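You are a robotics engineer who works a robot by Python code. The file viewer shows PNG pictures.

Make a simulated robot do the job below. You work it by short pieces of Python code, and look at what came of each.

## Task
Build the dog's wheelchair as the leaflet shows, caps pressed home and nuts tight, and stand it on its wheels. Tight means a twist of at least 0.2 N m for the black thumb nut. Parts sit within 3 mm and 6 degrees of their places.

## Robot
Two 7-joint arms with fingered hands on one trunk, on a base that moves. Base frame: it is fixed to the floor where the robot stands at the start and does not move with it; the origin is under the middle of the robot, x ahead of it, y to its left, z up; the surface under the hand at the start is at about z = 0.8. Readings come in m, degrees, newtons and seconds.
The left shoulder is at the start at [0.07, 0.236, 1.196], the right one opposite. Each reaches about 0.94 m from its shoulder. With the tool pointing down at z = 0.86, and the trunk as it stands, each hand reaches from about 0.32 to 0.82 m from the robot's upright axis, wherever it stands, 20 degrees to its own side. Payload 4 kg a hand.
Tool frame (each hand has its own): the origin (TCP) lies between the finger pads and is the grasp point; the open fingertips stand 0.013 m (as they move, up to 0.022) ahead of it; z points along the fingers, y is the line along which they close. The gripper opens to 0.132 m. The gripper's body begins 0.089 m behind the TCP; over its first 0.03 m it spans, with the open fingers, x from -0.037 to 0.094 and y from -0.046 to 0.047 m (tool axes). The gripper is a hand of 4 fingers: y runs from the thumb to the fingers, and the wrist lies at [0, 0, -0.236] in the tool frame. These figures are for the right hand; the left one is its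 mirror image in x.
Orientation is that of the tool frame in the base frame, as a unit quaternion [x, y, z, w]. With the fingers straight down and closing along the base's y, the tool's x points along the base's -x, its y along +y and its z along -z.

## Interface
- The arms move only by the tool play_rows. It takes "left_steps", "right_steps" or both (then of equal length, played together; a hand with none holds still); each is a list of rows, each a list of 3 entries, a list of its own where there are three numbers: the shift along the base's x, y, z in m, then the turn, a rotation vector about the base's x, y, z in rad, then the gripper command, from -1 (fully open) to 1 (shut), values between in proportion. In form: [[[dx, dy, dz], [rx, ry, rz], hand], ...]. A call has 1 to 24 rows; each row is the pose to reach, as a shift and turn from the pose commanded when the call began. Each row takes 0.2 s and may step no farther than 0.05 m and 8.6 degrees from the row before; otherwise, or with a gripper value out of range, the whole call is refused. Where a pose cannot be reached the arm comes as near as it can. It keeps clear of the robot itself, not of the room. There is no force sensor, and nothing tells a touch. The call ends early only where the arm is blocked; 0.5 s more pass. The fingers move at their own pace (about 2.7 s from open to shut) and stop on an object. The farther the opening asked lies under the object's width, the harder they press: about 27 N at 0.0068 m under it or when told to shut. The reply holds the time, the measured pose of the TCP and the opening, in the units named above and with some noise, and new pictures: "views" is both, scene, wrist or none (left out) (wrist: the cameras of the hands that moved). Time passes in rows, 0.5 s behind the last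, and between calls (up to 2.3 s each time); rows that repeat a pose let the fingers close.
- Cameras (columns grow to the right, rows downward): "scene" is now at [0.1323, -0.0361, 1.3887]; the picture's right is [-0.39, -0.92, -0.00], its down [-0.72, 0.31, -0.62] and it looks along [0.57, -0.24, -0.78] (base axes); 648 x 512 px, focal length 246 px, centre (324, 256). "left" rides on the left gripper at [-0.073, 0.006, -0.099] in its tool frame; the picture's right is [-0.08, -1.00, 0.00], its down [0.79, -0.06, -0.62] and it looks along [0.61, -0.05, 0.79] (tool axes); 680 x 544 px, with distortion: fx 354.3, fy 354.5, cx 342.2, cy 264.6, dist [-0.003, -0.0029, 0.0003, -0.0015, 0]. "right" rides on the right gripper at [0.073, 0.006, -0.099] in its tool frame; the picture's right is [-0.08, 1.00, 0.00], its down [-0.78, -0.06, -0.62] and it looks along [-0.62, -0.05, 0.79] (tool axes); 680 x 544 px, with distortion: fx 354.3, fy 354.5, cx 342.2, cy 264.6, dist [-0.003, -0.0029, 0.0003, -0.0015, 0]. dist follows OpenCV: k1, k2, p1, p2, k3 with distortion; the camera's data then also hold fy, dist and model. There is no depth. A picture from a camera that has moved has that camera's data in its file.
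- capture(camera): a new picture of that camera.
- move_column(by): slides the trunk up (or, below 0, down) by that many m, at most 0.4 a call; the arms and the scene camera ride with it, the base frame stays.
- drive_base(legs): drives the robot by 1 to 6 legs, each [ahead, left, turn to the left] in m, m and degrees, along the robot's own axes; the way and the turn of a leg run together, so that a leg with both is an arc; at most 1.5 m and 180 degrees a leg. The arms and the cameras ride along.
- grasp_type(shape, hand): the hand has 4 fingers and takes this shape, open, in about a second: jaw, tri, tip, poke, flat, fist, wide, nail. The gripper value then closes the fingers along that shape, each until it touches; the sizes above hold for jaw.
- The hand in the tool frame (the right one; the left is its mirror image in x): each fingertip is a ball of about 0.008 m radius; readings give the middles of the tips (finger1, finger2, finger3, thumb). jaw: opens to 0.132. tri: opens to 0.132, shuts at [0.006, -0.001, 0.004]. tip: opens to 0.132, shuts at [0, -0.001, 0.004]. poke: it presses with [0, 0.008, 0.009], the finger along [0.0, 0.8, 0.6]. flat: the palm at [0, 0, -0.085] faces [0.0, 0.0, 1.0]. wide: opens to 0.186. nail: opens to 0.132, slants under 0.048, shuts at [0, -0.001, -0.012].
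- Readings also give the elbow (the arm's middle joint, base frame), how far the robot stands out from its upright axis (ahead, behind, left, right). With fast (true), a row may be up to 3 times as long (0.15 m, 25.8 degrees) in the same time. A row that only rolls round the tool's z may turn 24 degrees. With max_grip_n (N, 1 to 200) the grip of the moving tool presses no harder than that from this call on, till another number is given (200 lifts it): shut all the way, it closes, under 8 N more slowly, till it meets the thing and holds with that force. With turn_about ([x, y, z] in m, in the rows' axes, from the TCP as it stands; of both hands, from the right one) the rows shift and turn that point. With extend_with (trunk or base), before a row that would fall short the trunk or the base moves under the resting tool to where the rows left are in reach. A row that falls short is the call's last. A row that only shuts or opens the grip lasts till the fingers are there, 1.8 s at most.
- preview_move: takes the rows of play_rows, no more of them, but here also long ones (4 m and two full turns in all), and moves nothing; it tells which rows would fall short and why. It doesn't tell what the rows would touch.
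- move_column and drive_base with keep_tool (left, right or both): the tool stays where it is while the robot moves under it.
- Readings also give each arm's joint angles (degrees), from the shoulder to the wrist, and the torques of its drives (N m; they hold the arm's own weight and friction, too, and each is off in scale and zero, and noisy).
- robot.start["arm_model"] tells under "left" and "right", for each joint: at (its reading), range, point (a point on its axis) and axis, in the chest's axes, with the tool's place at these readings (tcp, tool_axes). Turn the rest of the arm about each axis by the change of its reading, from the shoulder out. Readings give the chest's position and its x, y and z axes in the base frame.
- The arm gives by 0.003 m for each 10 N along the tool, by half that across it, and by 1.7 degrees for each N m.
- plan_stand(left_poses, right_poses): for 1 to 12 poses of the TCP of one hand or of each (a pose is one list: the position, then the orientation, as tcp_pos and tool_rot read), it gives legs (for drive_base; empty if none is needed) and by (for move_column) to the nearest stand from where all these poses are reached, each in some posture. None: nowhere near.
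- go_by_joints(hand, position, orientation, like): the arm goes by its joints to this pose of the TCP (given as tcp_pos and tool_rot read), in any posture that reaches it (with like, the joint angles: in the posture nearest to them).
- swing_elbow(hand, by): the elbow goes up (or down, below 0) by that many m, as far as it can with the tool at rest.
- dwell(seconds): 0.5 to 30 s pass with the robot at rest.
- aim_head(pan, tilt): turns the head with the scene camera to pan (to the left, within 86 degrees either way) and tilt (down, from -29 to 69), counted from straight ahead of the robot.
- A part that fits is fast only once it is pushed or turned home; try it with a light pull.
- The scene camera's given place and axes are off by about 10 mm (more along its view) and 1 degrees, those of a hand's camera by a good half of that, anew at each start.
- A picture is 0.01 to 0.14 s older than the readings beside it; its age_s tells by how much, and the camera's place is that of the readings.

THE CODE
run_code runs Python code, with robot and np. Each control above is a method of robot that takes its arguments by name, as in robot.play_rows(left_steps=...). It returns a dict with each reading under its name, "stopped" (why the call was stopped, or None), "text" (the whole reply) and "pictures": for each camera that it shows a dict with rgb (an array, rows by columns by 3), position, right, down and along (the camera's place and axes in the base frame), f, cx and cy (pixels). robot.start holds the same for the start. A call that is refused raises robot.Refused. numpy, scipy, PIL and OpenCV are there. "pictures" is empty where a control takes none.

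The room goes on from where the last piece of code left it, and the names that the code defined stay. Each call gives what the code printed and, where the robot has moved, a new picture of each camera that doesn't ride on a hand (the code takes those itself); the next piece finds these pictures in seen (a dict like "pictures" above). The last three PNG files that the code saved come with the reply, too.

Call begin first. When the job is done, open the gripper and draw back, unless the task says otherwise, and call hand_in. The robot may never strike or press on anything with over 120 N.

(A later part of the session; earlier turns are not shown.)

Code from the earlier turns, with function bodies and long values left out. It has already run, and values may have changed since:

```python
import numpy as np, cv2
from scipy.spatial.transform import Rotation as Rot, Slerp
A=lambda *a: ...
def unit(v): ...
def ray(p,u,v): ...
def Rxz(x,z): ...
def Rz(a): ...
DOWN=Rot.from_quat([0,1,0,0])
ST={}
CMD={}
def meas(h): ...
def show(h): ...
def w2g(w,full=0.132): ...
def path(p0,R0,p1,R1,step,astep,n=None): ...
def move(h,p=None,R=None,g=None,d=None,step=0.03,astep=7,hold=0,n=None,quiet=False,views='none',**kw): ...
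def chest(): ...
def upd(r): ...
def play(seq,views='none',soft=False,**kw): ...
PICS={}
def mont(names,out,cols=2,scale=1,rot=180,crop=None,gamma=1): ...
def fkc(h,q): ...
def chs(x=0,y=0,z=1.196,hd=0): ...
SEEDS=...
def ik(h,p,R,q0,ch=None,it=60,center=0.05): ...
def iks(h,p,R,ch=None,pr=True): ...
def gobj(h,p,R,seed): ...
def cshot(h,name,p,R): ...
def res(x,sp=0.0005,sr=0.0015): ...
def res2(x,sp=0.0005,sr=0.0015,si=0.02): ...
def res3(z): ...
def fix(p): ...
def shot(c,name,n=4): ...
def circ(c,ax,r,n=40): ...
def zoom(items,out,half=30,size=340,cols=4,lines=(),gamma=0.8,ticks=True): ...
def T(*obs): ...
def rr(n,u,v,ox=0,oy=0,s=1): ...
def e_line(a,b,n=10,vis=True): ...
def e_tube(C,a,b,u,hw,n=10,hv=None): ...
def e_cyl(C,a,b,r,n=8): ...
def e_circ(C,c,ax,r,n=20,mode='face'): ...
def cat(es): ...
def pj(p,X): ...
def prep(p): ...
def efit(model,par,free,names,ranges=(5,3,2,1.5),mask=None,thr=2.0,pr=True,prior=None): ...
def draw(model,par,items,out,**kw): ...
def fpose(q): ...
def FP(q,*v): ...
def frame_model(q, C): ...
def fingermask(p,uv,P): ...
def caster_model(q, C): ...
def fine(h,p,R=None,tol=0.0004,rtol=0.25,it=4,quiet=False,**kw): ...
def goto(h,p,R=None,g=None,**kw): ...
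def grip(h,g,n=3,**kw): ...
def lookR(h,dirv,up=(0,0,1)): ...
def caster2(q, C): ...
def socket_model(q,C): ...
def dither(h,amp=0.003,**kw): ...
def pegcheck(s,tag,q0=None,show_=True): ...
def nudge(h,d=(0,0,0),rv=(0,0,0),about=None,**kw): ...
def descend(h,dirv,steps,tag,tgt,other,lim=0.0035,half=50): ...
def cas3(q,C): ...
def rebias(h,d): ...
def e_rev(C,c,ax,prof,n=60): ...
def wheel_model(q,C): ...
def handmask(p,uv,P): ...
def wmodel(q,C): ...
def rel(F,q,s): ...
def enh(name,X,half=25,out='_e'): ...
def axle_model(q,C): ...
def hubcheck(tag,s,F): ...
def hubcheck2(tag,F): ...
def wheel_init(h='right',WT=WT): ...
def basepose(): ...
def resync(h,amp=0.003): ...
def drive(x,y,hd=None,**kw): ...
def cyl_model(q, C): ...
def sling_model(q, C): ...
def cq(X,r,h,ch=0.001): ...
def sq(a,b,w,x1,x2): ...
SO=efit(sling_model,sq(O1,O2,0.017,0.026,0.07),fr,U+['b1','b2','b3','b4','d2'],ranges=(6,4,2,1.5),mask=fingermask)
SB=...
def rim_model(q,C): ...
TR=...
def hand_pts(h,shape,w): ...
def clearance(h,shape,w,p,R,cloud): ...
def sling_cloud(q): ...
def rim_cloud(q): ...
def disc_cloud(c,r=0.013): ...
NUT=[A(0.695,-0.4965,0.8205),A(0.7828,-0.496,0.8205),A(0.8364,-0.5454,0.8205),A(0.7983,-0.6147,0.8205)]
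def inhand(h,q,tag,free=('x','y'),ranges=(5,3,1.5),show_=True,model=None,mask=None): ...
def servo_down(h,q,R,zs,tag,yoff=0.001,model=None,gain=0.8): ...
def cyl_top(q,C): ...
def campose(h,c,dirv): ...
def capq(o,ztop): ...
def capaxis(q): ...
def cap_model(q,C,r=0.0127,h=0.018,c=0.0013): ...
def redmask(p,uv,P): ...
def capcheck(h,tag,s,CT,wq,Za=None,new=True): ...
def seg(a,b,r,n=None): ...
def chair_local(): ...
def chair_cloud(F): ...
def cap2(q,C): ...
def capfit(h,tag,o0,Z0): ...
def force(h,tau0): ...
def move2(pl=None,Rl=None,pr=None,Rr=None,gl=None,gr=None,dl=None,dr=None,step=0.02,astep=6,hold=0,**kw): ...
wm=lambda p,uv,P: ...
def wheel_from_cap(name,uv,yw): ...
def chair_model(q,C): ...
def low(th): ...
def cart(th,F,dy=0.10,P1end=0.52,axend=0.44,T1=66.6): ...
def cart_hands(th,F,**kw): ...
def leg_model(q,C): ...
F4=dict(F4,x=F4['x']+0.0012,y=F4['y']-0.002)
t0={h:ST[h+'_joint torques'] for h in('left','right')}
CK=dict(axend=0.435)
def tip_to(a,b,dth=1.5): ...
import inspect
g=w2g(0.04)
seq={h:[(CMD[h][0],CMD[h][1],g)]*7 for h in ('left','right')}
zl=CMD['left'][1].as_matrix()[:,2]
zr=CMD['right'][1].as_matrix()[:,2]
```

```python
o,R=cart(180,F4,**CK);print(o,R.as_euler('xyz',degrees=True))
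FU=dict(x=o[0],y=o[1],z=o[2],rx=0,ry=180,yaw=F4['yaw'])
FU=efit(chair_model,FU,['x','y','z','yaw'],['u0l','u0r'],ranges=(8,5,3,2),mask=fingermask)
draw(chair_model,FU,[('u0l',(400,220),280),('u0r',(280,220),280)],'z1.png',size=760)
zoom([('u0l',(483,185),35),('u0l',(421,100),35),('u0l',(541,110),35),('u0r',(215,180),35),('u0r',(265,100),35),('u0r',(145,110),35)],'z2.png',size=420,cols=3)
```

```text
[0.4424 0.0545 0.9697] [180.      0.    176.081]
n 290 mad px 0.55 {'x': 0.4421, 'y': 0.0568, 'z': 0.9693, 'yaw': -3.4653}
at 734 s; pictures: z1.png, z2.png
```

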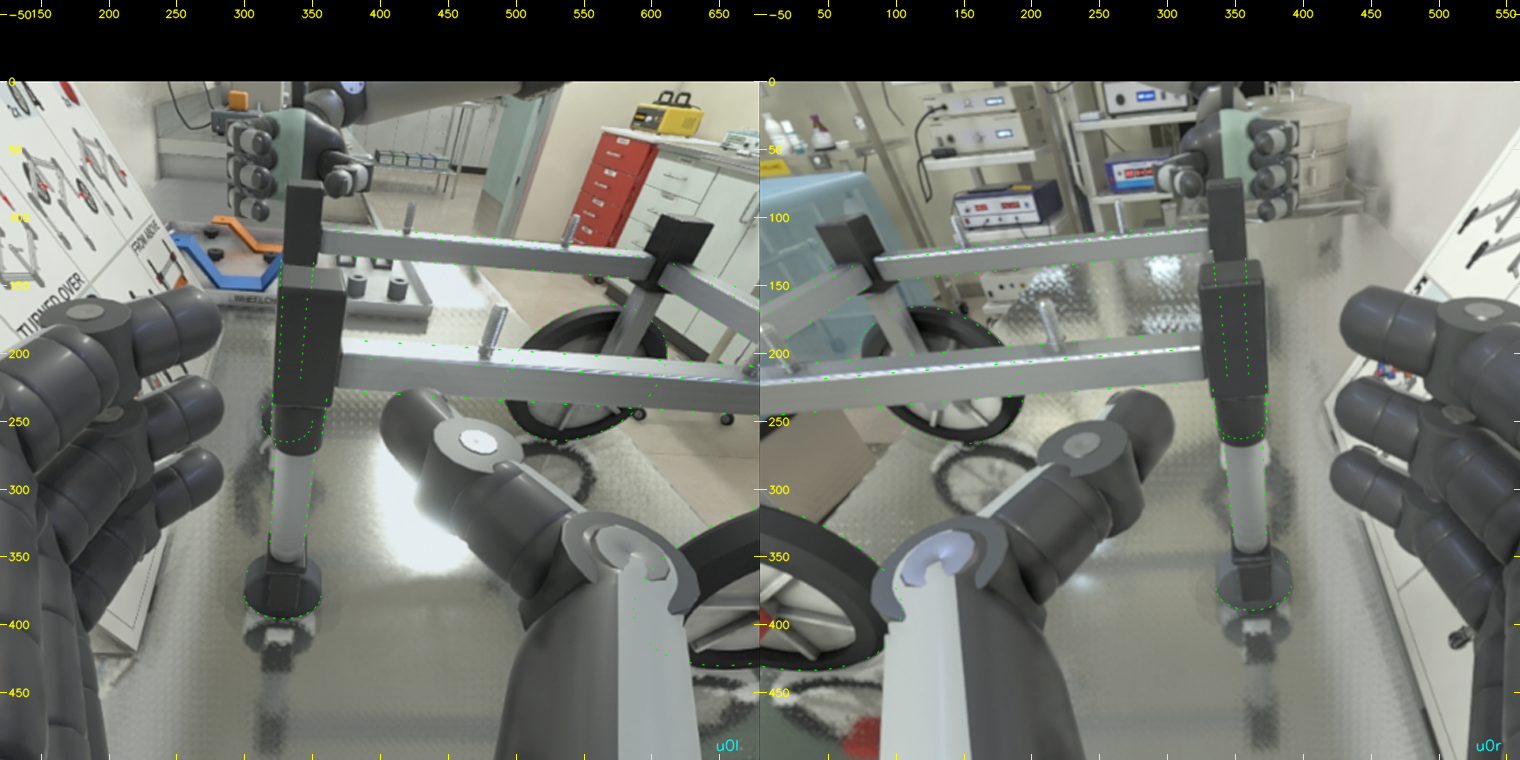

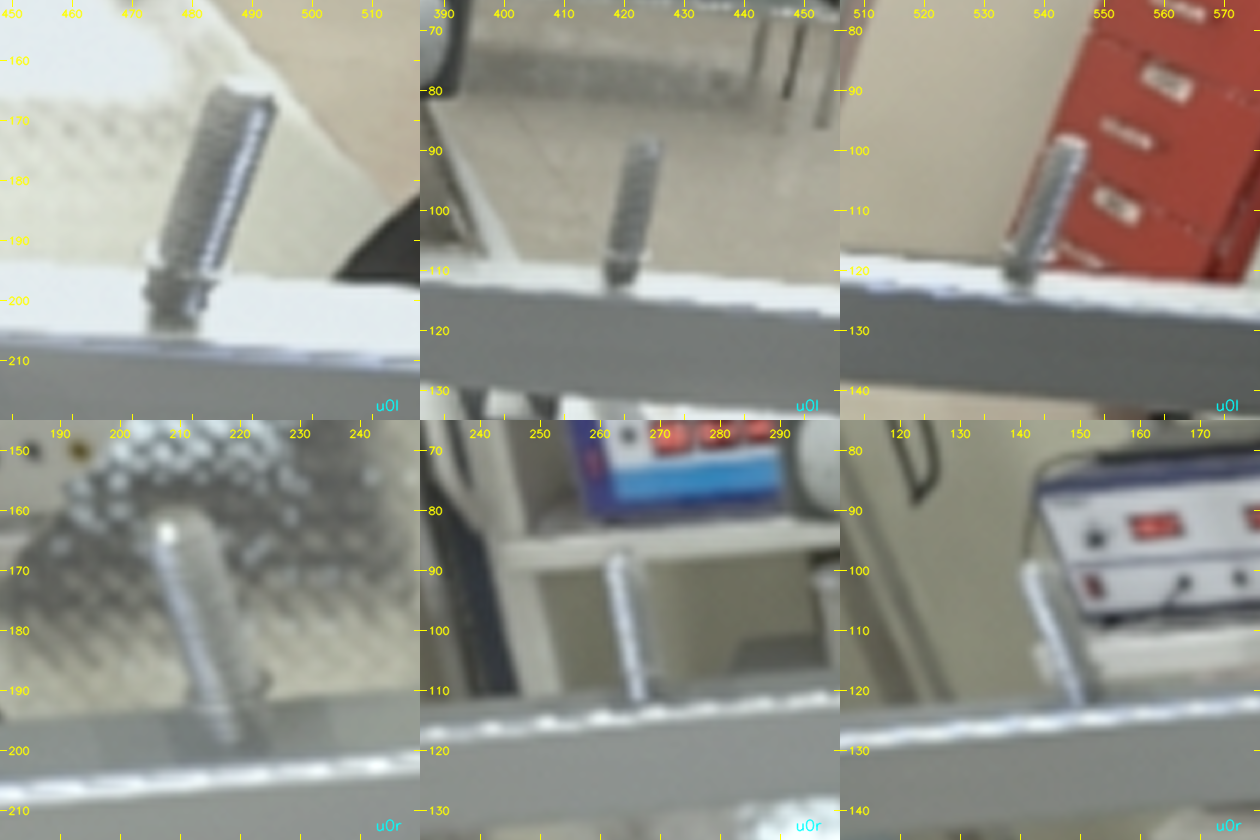

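```python
a=T(('u0l',489,165),('u0r',264,88)); b=T(('u0l',424,89),('u0r',209.5,162))
o,M=fpose(FU)
for X in(a,b): print(M.T@(X-o))
# intersect with rail planes
def onplane(n,u,v,p0,nr):
    c,d=ray(PICS[n],u,v);return c+d*((p0-c)@nr)/(d@nr)
for n,u,v,s in [('u0l',489,165,1),('u0l',424,89,-1),('u0l',545,98.5,-1),('u0r',209.5,162,-1),('u0r',264,88,1),('u0r',142,99,1),('u0l',479,195,1),('u0l',478,201,1),('u0r',217.5,190,-1)]:
    X=onplane(n,u,v,o+M[:,1]*0.085*s,M[:,1]);print(n,s,M.T@(X-o),X)
print([k for k in ST.keys()])
print(ST['chest position'],ST['chest axes'])
```

```text
[0.6326 0.1312 0.9975] [[-1.5, 1.1], [-0.8, -0.7]]
[ 0.6212 -0.037   0.9965] [[-0.4, 0.3], [-0.7, -0.5]]
[-0.1856  0.0858 -0.0282]
[-0.1844 -0.0828 -0.0272]
u0l 1 [-0.1847  0.085  -0.0285] [0.6316 0.1305 0.9978]
u0l -1 [-0.1836 -0.085  -0.0271] [ 0.6203 -0.0391  0.9964]
u0l -1 [-0.0735 -0.085  -0.0276] [ 0.5103 -0.0325  0.9969]
u0r -1 [-0.1856 -0.085  -0.0277] [ 0.6222 -0.0393  0.997 ]
u0r 1 [-0.1863  0.085  -0.0277] [0.6333 0.1304 0.997 ]
u0r 1 [-0.0758  0.085  -0.0279] [0.5229 0.1371 0.9972]
u0l 1 [-0.1845  0.085  -0.012 ] [0.6315 0.1305 0.9813]
u0l 1 [-0.184   0.085  -0.0085] [0.6309 0.1305 0.9778]
u0r -1 [-0.185  -0.085  -0.0123] [ 0.6217 -0.0392  0.9815]
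['stopped', 'text', 'time', 'left_tcp_pos', 'left_tool_rot', 'left_gripper_width', 'left_shape', 'left_fingertips', 'left_joint angles', 'left_joint torques', 'left_elbow', 'right_tcp_pos', 'right_tool_rot', 'right_gripper_width', 'right_shape', 'right_fingertips', 'right_joint angles', 'right_joint torques', 'right_elbow', 'trunk travel left (down, up)', 'robot x, y, heading', 'stands out', 'chest position', 'chest axes', 'head pan, tilt', 'arm_model', "left joints allow a turn about the tool's z of", "right joints allow a turn about the tool's z of"]
[0.0967, 0.0005, 1.2467] [[0.9981, -0.061, -0.0042], [0.061, 0.9981, -0.0003], [0.0043, 0.0, 1.0]]
at 734 s; pictures: none, as the robot has not moved
```

```python
FW=Rz(180)*DOWN
def STUD(F,s,front,z=-0.028): return FP(F,-0.185 if front else -0.075,s*0.085,z)
print([STUD(FU,s,f) for s in(1,-1) for f in(1,0)])
def chk(h,poses,ch,seed='upA'):
    out=[]
    for p,R in poses:
        q,e,m,el=ik(h,p,R,SEEDS[seed],ch);out.append('%s m%d'%(np.round(q).astype(int).tolist(),m) if e<0.001 else 'X%.0f'%(e*1000))
    return out
tray=[(A(SB['x'],SB['y'],0.82),FW),(A(SO['x'],SO['y'],0.82),FW)]+[(A(n[0],n[1],0.818),FW) for n in NUT]
for b in[(0.09,-0.27,1.21,15),(0.09,-0.27,1.245,15),(0.11,-0.30,1.21,10),(0.11,-0.33,1.21,0)]:
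    print(b);[print('   ',x) for x in chk('right',tray,chs(*b))]
studs=[(STUD(FU,s,f),FW) for s in(1,-1) for f in(1,0)]
for b in[(0.07,0.2,1.25,-3.5),(0.07,0.2,1.35,-3.5),(0.07,0.2,1.42,-3.5),(0.07,0.12,1.38,10),(0.07,0.05,1.38,15)]:
    print(b);[print('   ',x) for x in chk('right',studs,chs(*b))]
```

```text
[array([0.6319, 0.1305, 0.9973]), array([0.5221, 0.1371, 0.9973]), array([ 0.6217, -0.0392,  0.9973]), array([ 0.5119, -0.0326,  0.9973])]
(0.09, -0.27, 1.21, 15)
    [95, 36, -114, 78, -70, 8, -123] m14
    [95, 62, -112, 92, -73, 2, -136] m11
    [95, 55, -113, 92, -71, 3, -129] m12
    [93, 43, -114, 65, -71, 11, -141] m12
    [89, 32, -117, 35, -73, 22, -159] m11
    [91, 48, -114, 51, -72, 15, -159] m11
(0.09, -0.27, 1.245, 15)
    [89, 36, -111, 75, -69, 5, -125] m15
    [88, 61, -108, 89, -70, 0, -138] m13
    [89, 55, -109, 89, -70, 0, -130] m14
    [87, 42, -110, 62, -70, 9, -143] m14
    [84, 29, -117, 28, -71, 23, -161] m13
    [85, 46, -110, 47, -70, 13, -161] m13
(0.11, -0.3, 1.21, 10)
    [95, 26, -115, 76, -69, 10, -119] m14
    [96, 53, -113, 93, -71, 3, -130] m12
    [96, 45, -114, 92, -70, 3, -123] m13
    [93, 34, -114, 66, -70, 12, -136] m13
    [90, 26, -117, 38, -72, 21, -154] m11
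    [92, 41, -114, 56, -72, 14, -153] m12
(0.11, -0.33, 1.21, 0)
    [93, 4, -116, 58, -70, 16, -124] m14
    [96, 32, -114, 84, -69, 7, -129] m14
    [95, 25, -115, 81, -69, 8, -123] m15
    [91, 10, -117, 46, -71, 19, -141] m12
    X62
    [90, 17, -118, 36, -72, 22, -157] m11
(0.07, 0.2, 1.25, -3.5)
    [115, 8, -119, 84, -68, 27, -109] m16
    [119, 15, -114, 110, -65, 21, -90] m18
    [117, 31, -122, 93, -72, 22, -124] m12
    [122, 41, -120, 120, -72, 16, -108] m12
(0.07, 0.2, 1.35, -3.5)
    [101, 9, -116, 80, -68, 15, -112] m16
    [104, 14, -115, 107, -66, 7, -93] m18
    [102, 32, -117, 90, -70, 10, -126] m14
    [104, 42, -117, 116, -70, 2, -111] m14
(0.07, 0.2, 1.42, -3.5)
    [91, 8, -113, 74, -68, 7, -116] m16
    [93, 14, -114, 101, -66, -1, -97] m17
    [91, 32, -112, 85, -68, 3, -130] m15
    [91, 42, -113, 111, -69, -6, -116] m15
(0.07, 0.12, 1.38, 10)
    [97, 17, -115, 86, -68, 9, -101] m16
    [99, 19, -115, 108, -66, 2, -82] m17
    [98, 43, -115, 101, -70, 2, -113] m14
    [99, 49, -116, 124, -71, -5, -97] m13
(0.07, 0.05, 1.38, 15)
    [97, 13, -115, 82, -68, 10, -96] m16
    [99, 14, -115, 103, -66, 4, -76] m18
    [98, 41, -115, 102, -70, 2, -105] m14
    [99, 43, -116, 124, -70, -5, -86] m14
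at 734 s; pictures: none, as the robot has not moved
```

```python
move2(dl=A(-0.05,0.08,0.15),dr=A(-0.05,-0.10,0.13),step=0.03,hold=1)
for h in ('left','right'): show(h)
gobj('right',A(0.58,-0.30,1.08),FW,'upA')
print(ST['stands out'])
```

```text
left p [0.6608 0.2783 1.1413] err mm [1.5 0.7 0.6] rot err [-0.1 -0.1 -0.1] w 0.0403 q [76.5, 65.7, -74.6, 69.3, -68.9, 83.4, 111.7] stop None
right p [ 0.6384 -0.2218  1.1223] err mm [1.1 1.9 1.6] rot err [-0.1 -0.2  0.1] w 0.0403 q [53.6, 63.0, -52.4, 89.9, -37.4, 62.8, 143.4] stop None
ik [ 135.   42. -127.  107.  -76.   29. -126.] 0.0 8
[]
right p [ 0.5811 -0.2999  1.0804] err mm [1.1 0.1 0.4] rot err [-0.1  0.1  0. ] w 0.0402 q [136.7, 41.8, -129.0, 108.2, -75.2, 29.8, -124.9] stop None
[0.615, 0.288, 0.61, 0.53]
at 742 s; pictures: scene
```

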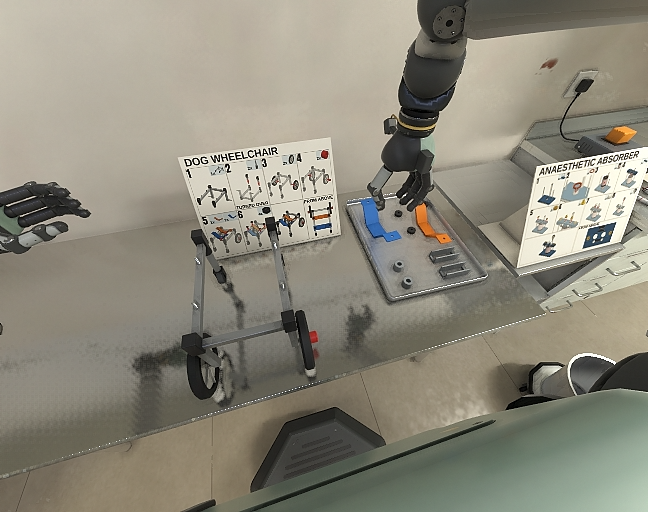

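```python
print(ST['left_elbow'],ST['right_elbow'])
drive(0.085,-0.27)
b=A(*ST['chest position']);drive(b[0]-0.004,b[1],15)
upd(robot.aim_head(pan=-20,tilt=55))
resync('right')
pb=A(SB['x'],SB['y'],SB['z'])
R=Rz(SB['yaw'])*FW
print(chk('right',[(pb+A(0,0,0.12),R),(pb+A(0,0,0.01),R),(pb+A(0,0,0.01),Rz(180)*R)],chest()))
```

```text
[0.3603, 0.5263, 1.2114] [0.3364, -0.4646, 1.4345]
[] None [0.0836, -0.2812, -3.5] [0.0874, -0.2769, 1.245]
[] None [0.0805, -0.2745, 14.5] [0.087, -0.2775, 1.245]
resync right [ 0.6 -0.8  2. ]
['[107, 35, -120, 81, -72, 16, -121] m11', '[90, 35, -112, 74, -69, 6, -126] m15', '[90, 35, -112, 74, -69, 6, 54] m15']
at 750 s; pictures: scene
```

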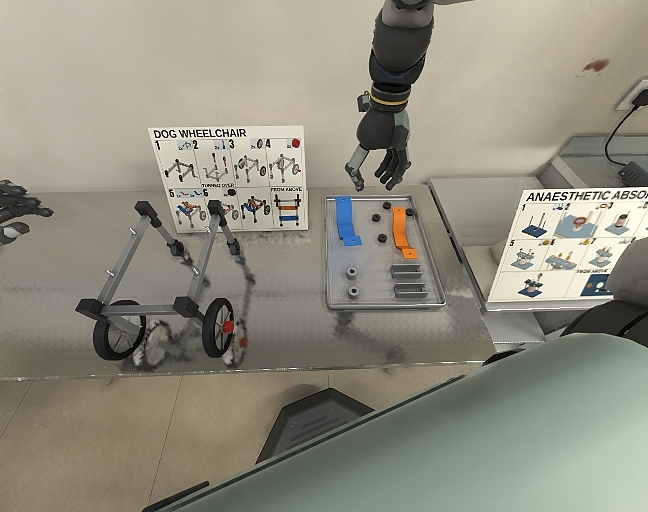

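```python
h='right'
move(h,p=pb+A(0,0,0.16),R=FW,g=w2g(0.10),step=0.03)
cshot(h,'b0',pb+A(0.03,0,0.11),FW)
cshot(h,'b1',pb+A(0,-0.04,0.10),Rz(-90)*FW)
cshot(h,'b2',pb+A(-0.04,0,0.11),Rz(-179)*FW)
SB=efit(sling_model,SB,['x','y','z','yaw','D'],['b0','b1','b2'],mask=fingermask)
draw(sling_model,SB,[(n,pb+A(0,0,0.02),230) for n in('b0','b1','b2')],'z1.png',size=520)
zoom([('b1',pb,90),('b1',pb+A(0.085,0,0.054),60),('b1',pb+A(-0.085,0,0.054),60)],'z2.png',size=520)
```

```text
right p [ 0.7389 -0.3869  0.973 ] err mm [-0.5  1.6  1.6] rot err [-0.3  0.2  0.2] w 0.0988 q [117.2, 32.0, -130.3, 84.4, -67.4, 25.1, -116.2] stop None
right p [ 0.768  -0.3859  0.9221] err mm [-1.4  2.6  0.7] rot err [-0.2  0.1  0.3] w 0.0999 q [108.7, 29.1, -129.5, 74.3, -65.0, 23.6, -120.8] stop None
right p [ 0.7377 -0.429   0.9106] err mm [-1.7 -0.5 -0.8] rot err [-0.  -0.  -0.1] w 0.0999 q [104.0, 41.0, -117.3, 83.0, -73.2, 12.5, -33.8] stop None
right p [ 0.6984 -0.3876  0.9203] err mm [-1.   0.9 -1.1] rot err [-0.2  0.2 -0.2] w 0.0999 q [106.5, 39.5, -117.6, 92.4, -72.7, 11.9, 65.6] stop None
n 237 mad px 0.6 {'x': 0.739, 'y': -0.3886, 'z': 0.8097, 'yaw': 0.8592, 'D': 0.0546}
at 761 s; pictures: scene, z1.png, z2.png
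```

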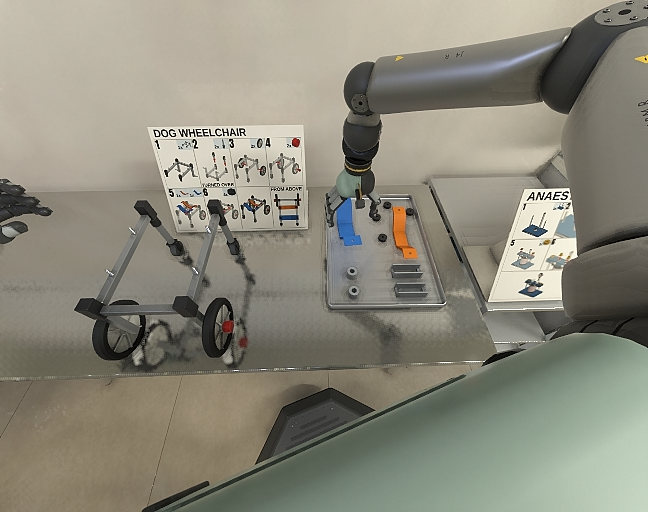

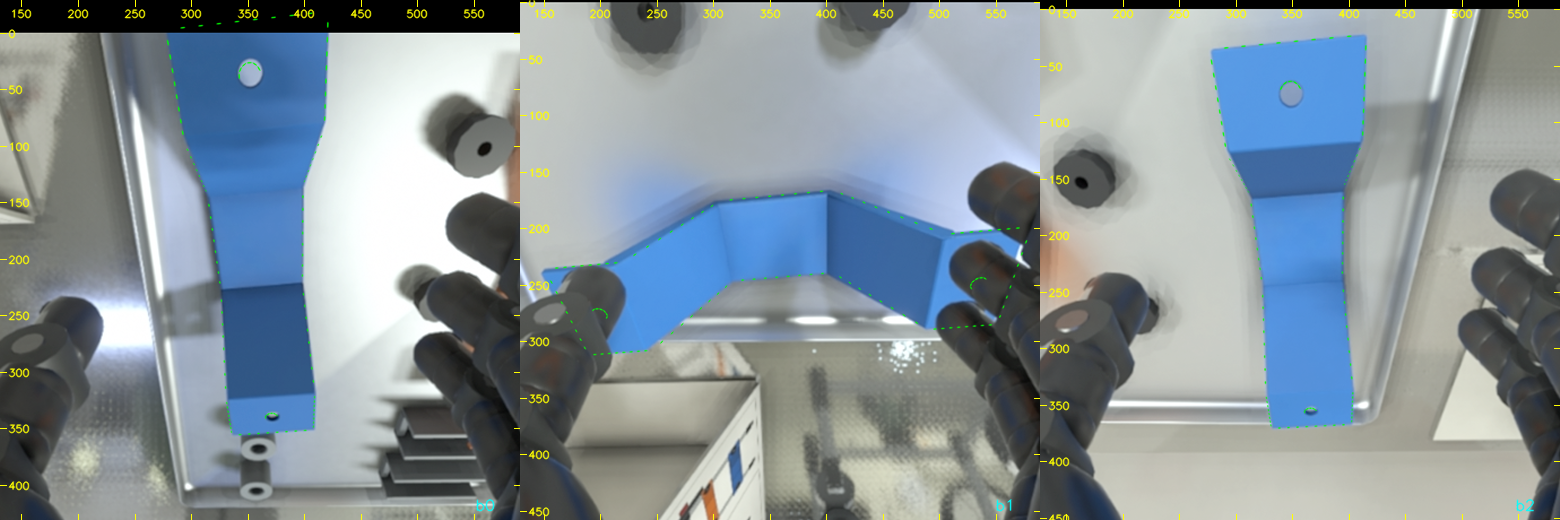

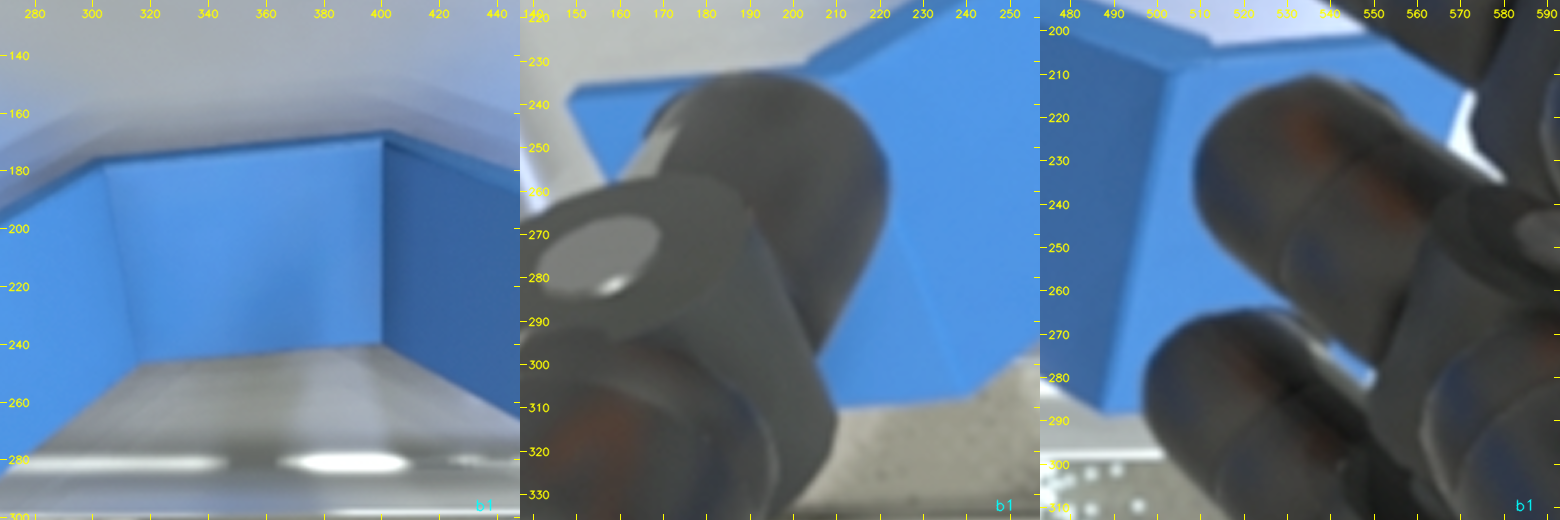

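```python
pb=A(SB['x'],SB['y'],SB['z'])
cloud=np.vstack([rim_cloud(TR)]+[disc_cloud(n) for n in NUT]+[sling_cloud(SO)])
for R in (Rz(SB['yaw'])*FW,Rz(SB['yaw']-180)*FW):
    for w in(0.060,0.066):
        p=A(pb[0],pb[1],0.819)-R.apply(A(0,-0.001,0))
        print(w,clearance('right','jaw',w,p,R,cloud),clearance('right','jaw',w,p,R,sling_cloud(SB))[0])
```

```text
0.06 (np.float64(0.007174100927530807), array([ 0.    , -0.0491, -0.012 ]), array([ 0.7387, -0.3257,  0.8221])) 0.006762161790908799
0.066 (np.float64(0.004928007290744158), array([ 0.    , -0.0518, -0.012 ]), array([ 0.7387, -0.3257,  0.8221])) 0.009581151182617868
0.06 (np.float64(0.001394448158566394), array([-0.023 ,  0.0511, -0.009 ]), array([ 0.7621, -0.3276,  0.8221])) 0.006762161790908799
0.066 (np.float64(-0.0006776962094277965), array([-0.023 ,  0.0538, -0.009 ]), array([ 0.7621, -0.3276,  0.8221])) 0.009581151182617868
at 761 s; pictures: none, as the robot has not moved
```

```python
h='right'
Rg=Rz(SB['yaw'])*FW
move(h,p=pb+A(0,0,0.11),R=Rz(-90)*FW,g=w2g(0.062),astep=8,quiet=True)
move(h,p=pb+A(0,0,0.11),R=Rg,astep=8,quiet=True)
def toolpose(p,q):
    """pose of model q in the tool frame of picture p (from the camera's place)"""
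    h=p['cam'];c,Rm=p['raw'];
    Mc=np.array([[-0.08,-1,0],[0.79,-0.06,-0.62],[0.61,-0.05,0.79]]).T if h=='left' else np.array([[-0.08,1,0],[-0.78,-0.06,-0.62],[-0.62,-0.05,0.79]]).T
    pt,Rt=p['tcp'];o,M=fpose(q)
    return Rt.inv().apply(o-pt),(Rt.inv()*Rot.from_matrix(M))
def slmask(col):
    def m(p,uv,P):
        a=np.asarray(p['rgb'],float)
        k=((a[...,2]>a[...,0]*1.35+10)&(a[...,2]>70)) if col=='b' else ((a[...,0]>a[...,2]*1.7+10)&(a[...,0]>90))
        dark=cv2.dilate(((a.max(2)<115)&((a.max(2)-a.min(2))<28)).astype(np.uint8),np.ones((7,7),np.uint8))
        k=cv2.dilate(k.astype(np.uint8),np.ones((13,13),np.uint8))
        u=np.clip(uv[:,0].round().astype(int),0,679);v=np.clip(uv[:,1].round().astype(int),0,543)
        return (k[v,u]>0)&((dark[v,u]==0) if p['cam']=='right' else True)
    return m
p0=A(pb[0],pb[1],0.86)-Rg.apply(A(0,-0.001,0))
move(h,p=p0,step=0.015,hold=2);shot(h,'b3',3)
q=efit(sling_model,SB,['x','y','yaw'],['b3'],mask=slmask('b'));t,Rt=toolpose(PICS['b3'],q);print(t,Rt.as_euler('xyz',degrees=True))
draw(sling_model,q,[('b3',(345,272),272)],'z1.png',size=700)
```

```text
right p [ 0.7392 -0.3903  0.8592] err mm [ 0.2 -0.7 -0.8] rot err [-0.1 -0.1 -0.3] w 0.062 q [102.4, 32.9, -126.5, 80.3, -62.2, 14.9, -118.1] stop None
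n 50 mad px 0.45 {'x': 0.7368, 'y': -0.3885, 'yaw': 1.0131}
[-0.0025 -0.0019  0.0495] [-179.884    -0.1131   -0.4403]
at 768 s; pictures: scene, z1.png
```

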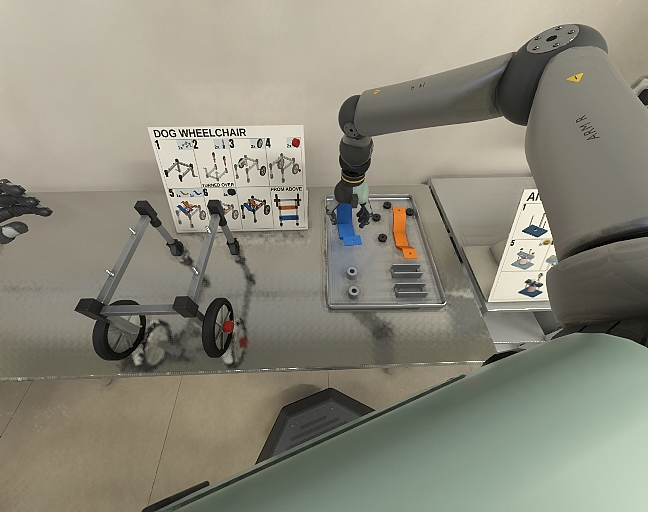

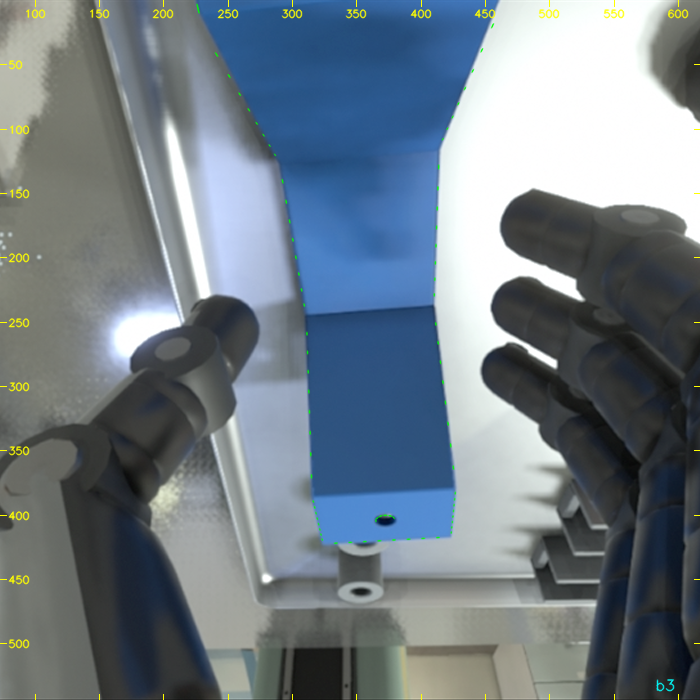

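```python
p0=CMD[h][0]+A(-0.001,0.0008,0)
move(h,p=A(p0[0],p0[1],0.826),step=0.008,hold=1)
tau=np.array(ST[h+'_joint torques'])
for z in(0.823,0.821,0.820,0.819,0.818):
    move(h,p=A(p0[0],p0[1],z),hold=1,quiet=True);print(z,meas(h)[0],np.round(force(h,tau),1),ST[h+'_fingertips'])
    if force(h,tau)[2]<-5: break
shot(h,'b4',2);zoom([('b4',(345,272),272)],'z1.png',size=700)
```

```text
right p [ 0.7375 -0.3893  0.8253] err mm [-0.5 -0.5 -0.7] rot err [-0.1 -0.1 -0.3] w 0.062 q [96.5, 32.7, -123.9, 77.4, -61.3, 11.5, -119.8] stop None
0.823 [ 0.7373 -0.3889  0.8227] [ 0.5 -0.1 -1.3] [[0.0225, 0.0388, 0.0048], [0.0002, 0.0387, 0.0051], [-0.0231, 0.0394, 0.0047], [0.0007, -0.041, 0.0044]]
0.821 [ 0.7367 -0.3893  0.8201] [ 0.5  0.3 -1.4] [[0.0225, 0.0388, 0.0048], [0.0002, 0.0387, 0.0051], [-0.0231, 0.0394, 0.0047], [0.0007, -0.041, 0.0044]]
0.82 [ 0.7373 -0.3877  0.8181] [ 0.1  0.6 -1.3] [[0.0225, 0.0388, 0.0048], [0.0002, 0.0387, 0.0051], [-0.0231, 0.0394, 0.0047], [0.0007, -0.041, 0.0044]]
0.819 [ 0.7387 -0.3892  0.8181] [-0.   0.1 -0.8] [[0.0225, 0.0388, 0.0048], [0.0002, 0.0387, 0.0051], [-0.0231, 0.0394, 0.0047], [0.0007, -0.041, 0.0044]]
0.818 [ 0.7386 -0.389   0.8179] [-0.5  0.4 -2.2] [[0.0225, 0.0388, 0.0048], [0.0002, 0.0387, 0.0051], [-0.0231, 0.0394, 0.0047], [0.0007, -0.041, 0.0044]]
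at 772 s; pictures: scene, z1.png
```

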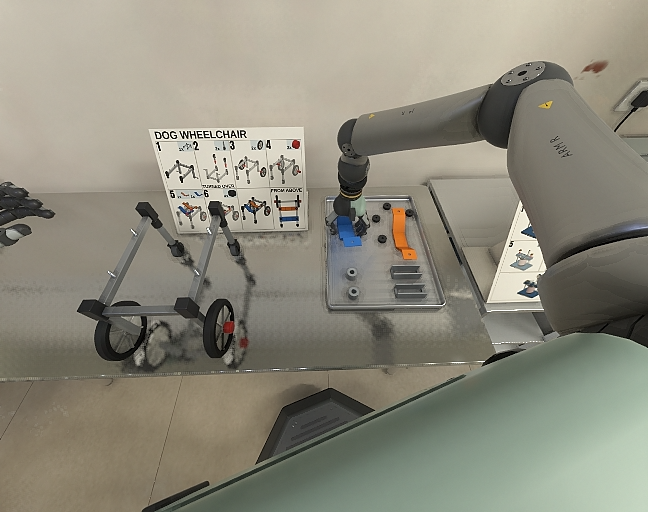

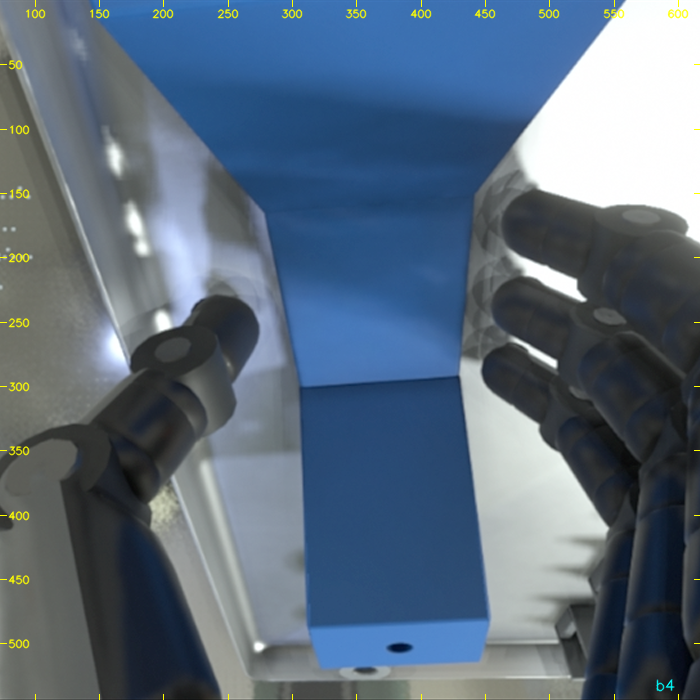

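```python
q=efit(sling_model,SB,['x','y','z','yaw'],['b4'],mask=slmask('b'));t,Rt=toolpose(PICS['b4'],q);print(t,Rt.as_euler('xyz',degrees=True))
for z in(0.817,0.816):
    move(h,p=A(p0[0],p0[1],z),hold=1,quiet=True);print(z,meas(h)[0],np.round(force(h,tau),1),ST[h+'_fingertips'])
    shot(h,'b5',2);q=efit(sling_model,q,['x','y','z','yaw'],['b5'],mask=slmask('b'));t,Rt=toolpose(PICS['b5'],q);print(t,Rt.as_euler('xyz',degrees=True))
    if force(h,tau)[2]<-4: break
```

```text
n 38 mad px 0.12 {'x': 0.7404, 'y': -0.3883, 'z': 0.8101, 'yaw': 0.9079}
[ 0.0017 -0.0007  0.0078] [-179.7683   -0.2267   -0.3354]
0.817 [ 0.7386 -0.3888  0.8178] [-0.3  0.5 -4. ] [[0.0225, 0.0388, 0.0048], [0.0002, 0.0387, 0.0051], [-0.0231, 0.0394, 0.0047], [0.0007, -0.041, 0.0044]]
n 40 mad px 0.21 {'x': 0.7397, 'y': -0.3887, 'z': 0.8099, 'yaw': 0.963}
[ 0.0011 -0.0001  0.0079] [-179.5402   -0.1087   -0.5051]
at 773 s; pictures: scene
```

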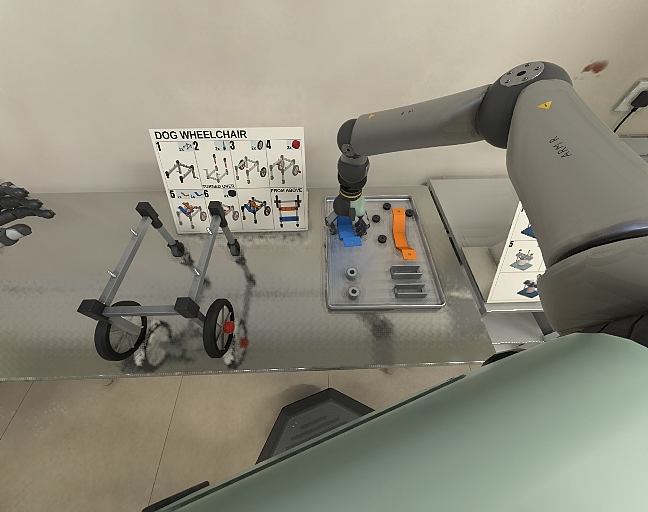

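```python
move(h,p=A(p0[0],p0[1],0.8178),hold=1,quiet=True)
grip(h,1,n=3,max_grip_n=15)
shot(h,'b6',2)
move(h,d=A(0,0,0.008),step=0.003,hold=2);print(ST[h+'_fingertips'])
shot(h,'b7',2)
for n in('b6','b7'):
    q=efit(sling_model,q,['x','y','z','yaw','rx','ry'],[n],ranges=(8,5,3,2),mask=slmask('b'));t,Rt=toolpose(PICS[n],q);print(t,Rt.as_euler('xyz',degrees=True))
    q['z']+=0.008
zoom([('b6',(345,272),272),('b7',(345,272),272)],'z1.png',size=700)
```

```text
grip right 0.045 [[0.023, 0.0303, 0.0061], [-0.0003, 0.0284, 0.0054], [-0.023, 0.0292, 0.0057], [0.0012, -0.0334, 0.0044]] [0.7374, -0.3872, 0.8191]
right p [ 0.738  -0.3889  0.8246] err mm [-0.  -0.1 -1.2] rot err [-0.1 -0.  -0.2] w 0.03 q [96.3, 32.6, -123.8, 77.3, -61.3, 11.4, -119.8] stop None
[[0.0235, 0.0229, 0.0052], [-0.0001, 0.0229, 0.0047], [-0.0227, 0.0228, 0.0048], [0.0005, -0.0249, 0.0038]]
n 41 mad px 0.18 {'x': 0.7398, 'y': -0.3854, 'z': 0.8096, 'yaw': 0.3331, 'rx': -0.0395, 'ry': 0.1862}
[ 0.0024 -0.0017  0.0095] [-179.9249   -0.3008    0.3539]
n 43 mad px 0.21 {'x': 0.739, 'y': -0.3855, 'z': 0.8103, 'yaw': 0.4306, 'rx': -0.7339, 'ry': -0.1335}
[ 0.0011 -0.0034  0.0143] [179.3806   0.1337   0.2572]
at 776 s; pictures: scene, z1.png
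```

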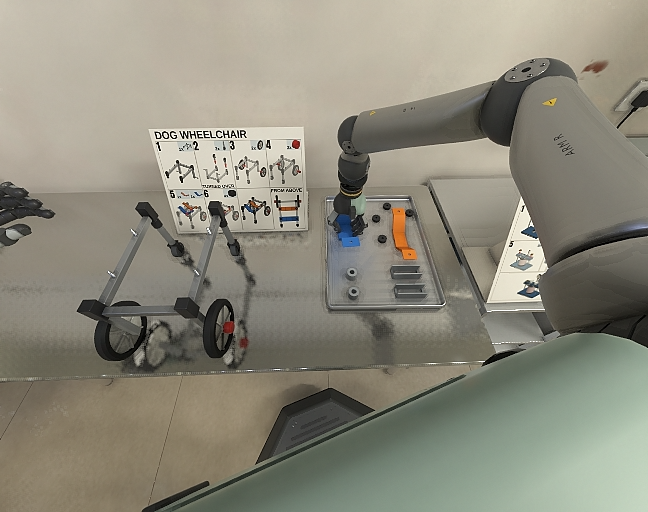

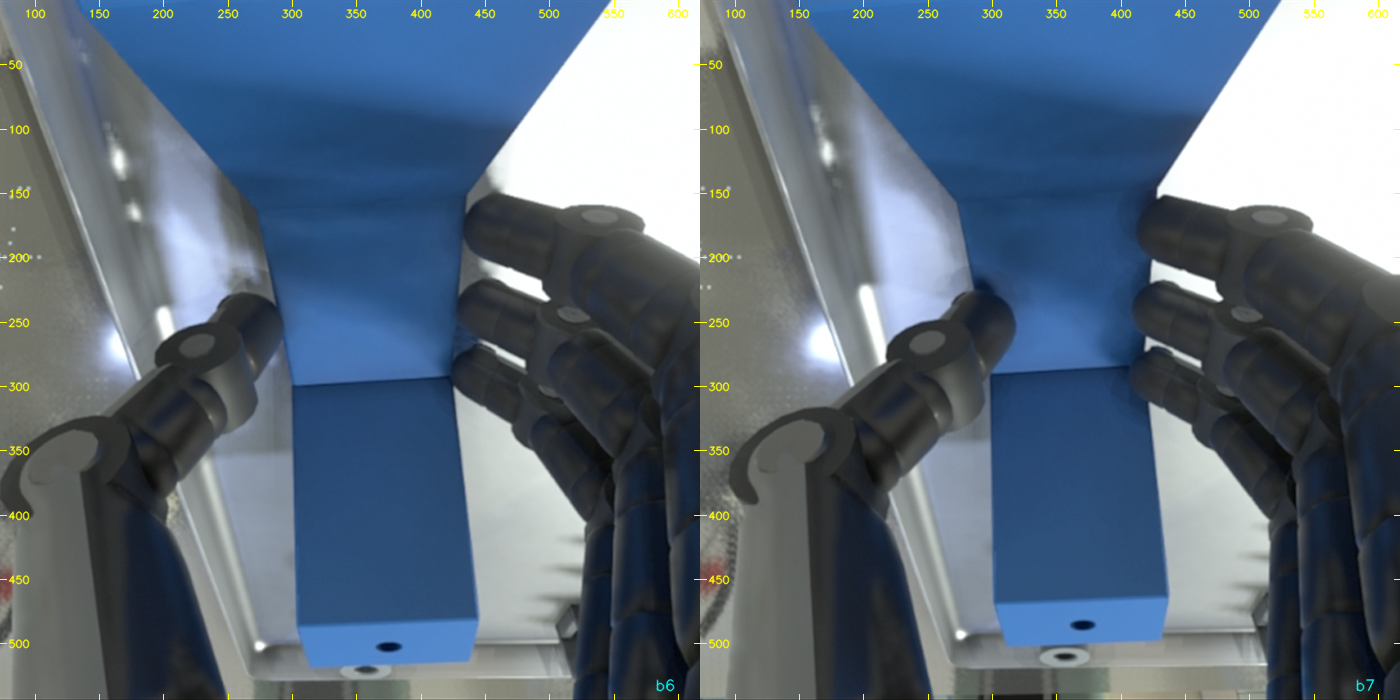

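```python
grip(h,w2g(0.064),n=5)
move(h,d=A(0,0,0.04),step=0.01,hold=2);shot(h,'b8',3)
move(h,d=A(0.02,0,0.06),step=0.02,hold=2);shot(h,'b9',3)
q=dict(SB,x=0.739,y=-0.3855,yaw=0.4)
SB=efit(sling_model,q,['x','y','z','yaw'],['b8','b9'],mask=slmask('b'))
draw(sling_model,SB,[('b8',(345,272),272),('b9',(345,272),272)],'z1.png',size=600)
def slgrip(q,al,s,out=0.002):
    """tool pose in the sling's frame: middle finger at s along the +x slope, tilt al"""
    d=unit(A(q['x2']-q['x1'],0,q['D']));n=A(d[2],0,-d[0])
    P2=A(q['x1'],0,0)+d*s+n*out
    a=np.radians(al);R=Rxz(A(np.cos(a),0,np.sin(a)),A(np.sin(a),0,-np.cos(a)))
    return P2-R.apply(A(0,-0.001,0.0047)),R
def inworld(q,t,R):
    o,M=fpose(q);return o+M@t,Rot.from_matrix(M)*R
for al,s in[(52,0.033),(54,0.035),(55,0.035)]:
    t,R=slgrip(SB,al,s);p,Rw=inworld(SB,t,R)
    print(al,s,t,[t+R.apply(A(x,0,0.0047)) for x in(-0.023,0.023)])
    print('   ',clearance('right','jaw',0.064,p,Rw,cloud),clearance('right','jaw',0.064,p,Rw,sling_cloud(SB)))
    iks('right',p,Rw)
print(ST['right_joint angles'])
```

```text
grip right 0.0633 [[0.0224, 0.0401, 0.005], [-0.0002, 0.0385, 0.0047], [-0.0225, 0.0398, 0.0048], [-0.0003, -0.0405, 0.0039]] [0.7379, -0.3888, 0.8245]
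right p [ 0.7372 -0.3894  0.8652] err mm [-0.8 -0.6 -0.6] rot err [-0.1 -0.  -0.2] w 0.0633 q [100.6, 34.0, -122.7, 80.1, -65.0, 12.9, -119.4] stop None
right p [ 0.7579 -0.3897  0.925 ] err mm [-0.1 -0.9 -0.8] rot err [-0.1 -0.  -0.2] w 0.0633 q [106.0, 32.6, -121.9, 76.6, -70.5, 18.1, -122.5] stop None
n 67 mad px 0.51 {'x': 0.7392, 'y': -0.385, 'z': 0.8095, 'yaw': 0.1476}
52 0.033 [ 0.0464 -0.001   0.0289] [array([ 0.0359, -0.001 ,  0.0079]), array([ 0.0642, -0.001 ,  0.0442])]
    (np.float64(0.011365103724054592), array([ 0.   , -0.042,  0.004]), array([ 0.7884, -0.3296,  0.8221])) (np.float64(0.005020184157316816), array([ 0.  ,  0.  , -0.12]), array([ 0.672 , -0.3852,  0.8639]))
   cur [  59.   54.  -90.  105.  -16.  -62. -158.] margin 39 elbow [ 0.47 -0.69  1.13]
   hor [  5.  12. -13. 104.  24. -58.  96.] margin 35 elbow [ 0.28 -0.53  0.91]
54 0.035 [ 0.0474 -0.001   0.0305] [array([ 0.0377, -0.001 ,  0.0091]), array([ 0.0647, -0.001 ,  0.0463])]
    (np.float64(0.012440667127995225), array([ 0.   , -0.042,  0.004]), array([ 0.7913, -0.3298,  0.8221])) (np.float64(0.002781562456762962), array([ 0.  ,  0.  , -0.12]), array([ 0.672 , -0.3852,  0.8639]))
   cur [  58.   54.  -91.  105.   -9.  -63. -164.] margin 39 elbow [ 0.47 -0.69  1.13]
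   hor [  4.  12. -14. 104.  25. -55.  97.] margin 35 elbow [ 0.28 -0.53  0.91]
55 0.035 [ 0.0474 -0.001   0.0304] [array([ 0.038 , -0.001 ,  0.0089]), array([ 0.0644, -0.001 ,  0.0465])]
    (np.float64(0.012433888961366393), array([ 0.   , -0.042,  0.004]), array([ 0.7913, -0.3298,  0.8221])) (np.float64(0.0006825997437247683), array([ 0.  ,  0.  , -0.12]), array([ 0.672 , -0.3852,  0.8639]))
   cur [  57.   54.  -91.  105.   -4.  -63. -167.] margin 39 elbow [ 0.47 -0.69  1.12]
   hor [  4.  12. -14. 104.  25. -54.  97.] margin 35 elbow [ 0.28 -0.54  0.91]
[106.0, 32.6, -121.9, 76.6, -70.5, 18.1, -122.5]
at 781 s; pictures: scene, z1.png
```

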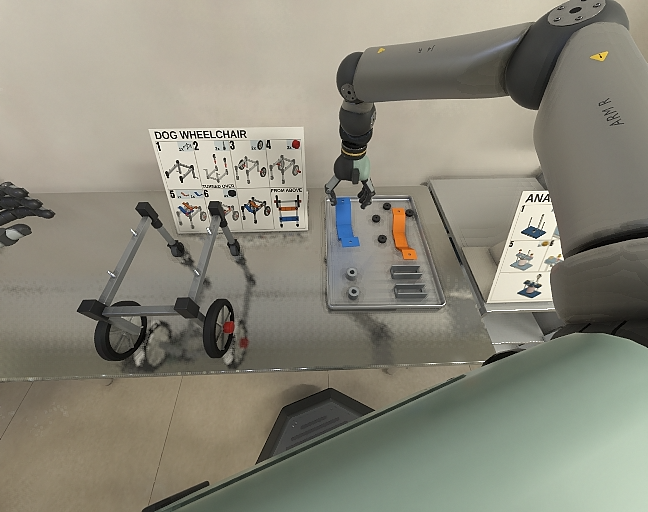

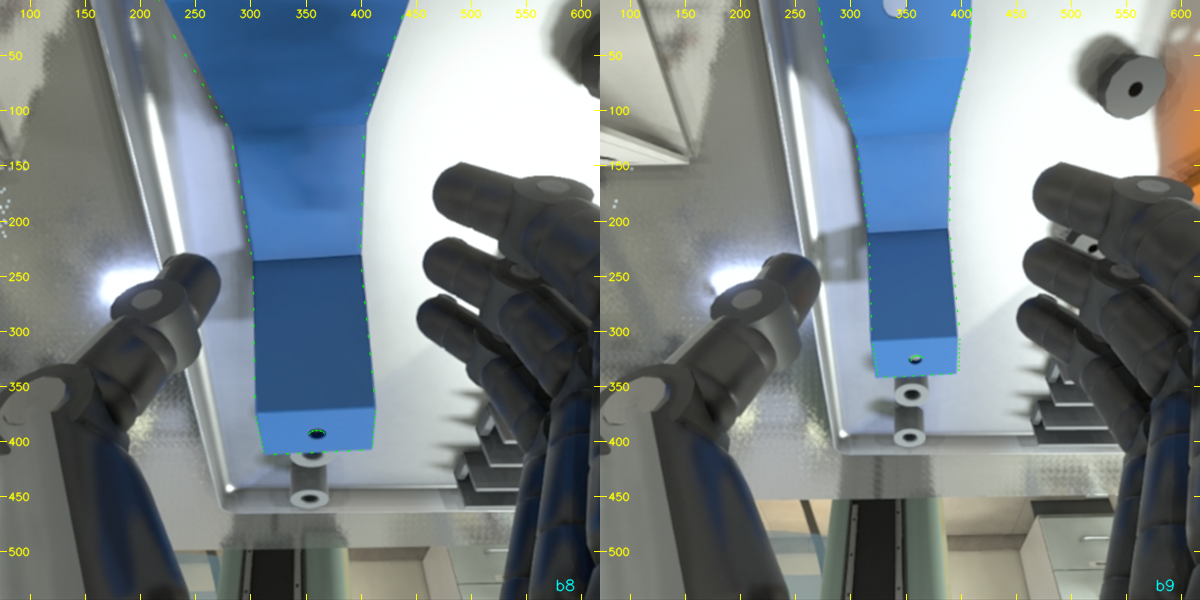

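```python
GB=slgrip(SB,51,0.033)
def slplace(F,q,front,dz=0):
    c=FP(F,-0.185 if front else -0.075,0,-0.008);return dict(q,x=c[0],y=c[1],z=c[2]+0.004-q['D']+dz,yaw=F['yaw']+90,rx=0,ry=0)
pp,Rp=inworld(SB,*GB);pl_,Rl_=inworld(slplace(FU,SB,1),*GB)
print(pp,pl_)
way=[(pp,Rp),(pp+A(-0.03,0,0.10),Rp),(A(0.68,-0.30,1.08),Rz(30)*Rp),(A(0.64,-0.05,1.10),Rl_),(pl_+A(0,0,0.12),Rl_),(pl_,Rl_)]
def track(h,way,q0,ch=None):
    q=np.array(q0,float);p0,R0=way[0]
    for p,R in way:
        for a,b in path(p0,R0,p,R,0.03,8): q,e,m,el=ik(h,a,b,q,ch,it=15)
        p0,R0=p,R;print('  ',np.round(q),round(e,4),round(m),np.round(el,2))
for seed in([5,12,-13,104,24,-58,96],[20,35,-35,104,50,-35,130],[25,45,-50,104,50,-50,140]):
    q,e,m,el=ik('right',pp,Rp,seed);print(seed);track('right',way,q)
iks('right',pl_,Rl_);
```

```text
[ 0.7856 -0.3859  0.8385] [0.6306 0.0919 0.9557]
[5, 12, -13, 104, 24, -58, 96]
   [  6.  16. -17. 104.  22. -60. 104.] 0.0 39 [ 0.3  -0.55  0.92]
   [ 11.  25. -24. 119.  34. -78. 101.] 0.0 25 [ 0.33 -0.6   0.94]
   [  18.    0.  -10.  136.   30. -104.   59.] 0.0 8 [ 0.34 -0.45  0.93]
   [  39.  -23.   -9.  100.   55. -115.   -5.] 0.0864 0 [ 0.39 -0.29  1.02]
   [  48.  -23.  -11.   76.   84. -105.  -28.] 0.2607 0 [ 0.42 -0.28  1.06]
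   [ 31. -23.  -0.  85.  57. -92. -22.] 0.3881 0 [ 0.36 -0.3   0.99]
[20, 35, -35, 104, 50, -35, 130]
   [ 12.  34. -31. 105.  10. -63. 134.] 0.0 39 [ 0.34 -0.63  0.96]
   [ 11.  31. -20. 120.   2. -79. 132.] 0.0 24 [ 0.34 -0.63  0.96]
   [  17.   -5.   -5.  136.   21. -104.   62.] 0.0 8 [ 0.33 -0.42  0.93]
   [  39.  -23.   -9.  100.   55. -115.   -5.] 0.0864 0 [ 0.39 -0.29  1.02]
   [  48.  -23.  -11.   76.   84. -105.  -28.] 0.2607 0 [ 0.42 -0.28  1.06]
   [ 31. -23.  -0.  85.  57. -92. -22.] 0.3881 0 [ 0.36 -0.3   0.99]
[25, 45, -50, 104, 50, -50, 140]
   [ 18.  41. -39. 105.   3. -64. 150.] 0.0 39 [ 0.37 -0.66  1.  ]
   [ 12.  33. -18. 120. -16. -79. 149.] 0.0 24 [ 0.35 -0.63  0.97]
   [  17.   -6.   -4.  136.   19. -104.   62.] 0.0 8 [ 0.33 -0.41  0.93]
   [  39.  -23.   -9.  100.   55. -115.   -5.] 0.0864 0 [ 0.39 -0.29  1.02]
   [  48.  -23.  -11.   76.   84. -105.  -28.] 0.2607 0 [ 0.42 -0.28  1.06]
   [ 31. -23.  -0.  85.  57. -92. -22.] 0.3881 0 [ 0.36 -0.3   0.99]
   cur [ 77.  10. -87.  76. -36.  -3. 167.] margin 33 elbow [ 0.55 -0.42  1.17]
   hor [ 60.   5. -59.  73. -54. -18. 147.] margin 28 elbow [ 0.51 -0.41  1.09]
at 781 s; pictures: none, as the robot has not moved
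```

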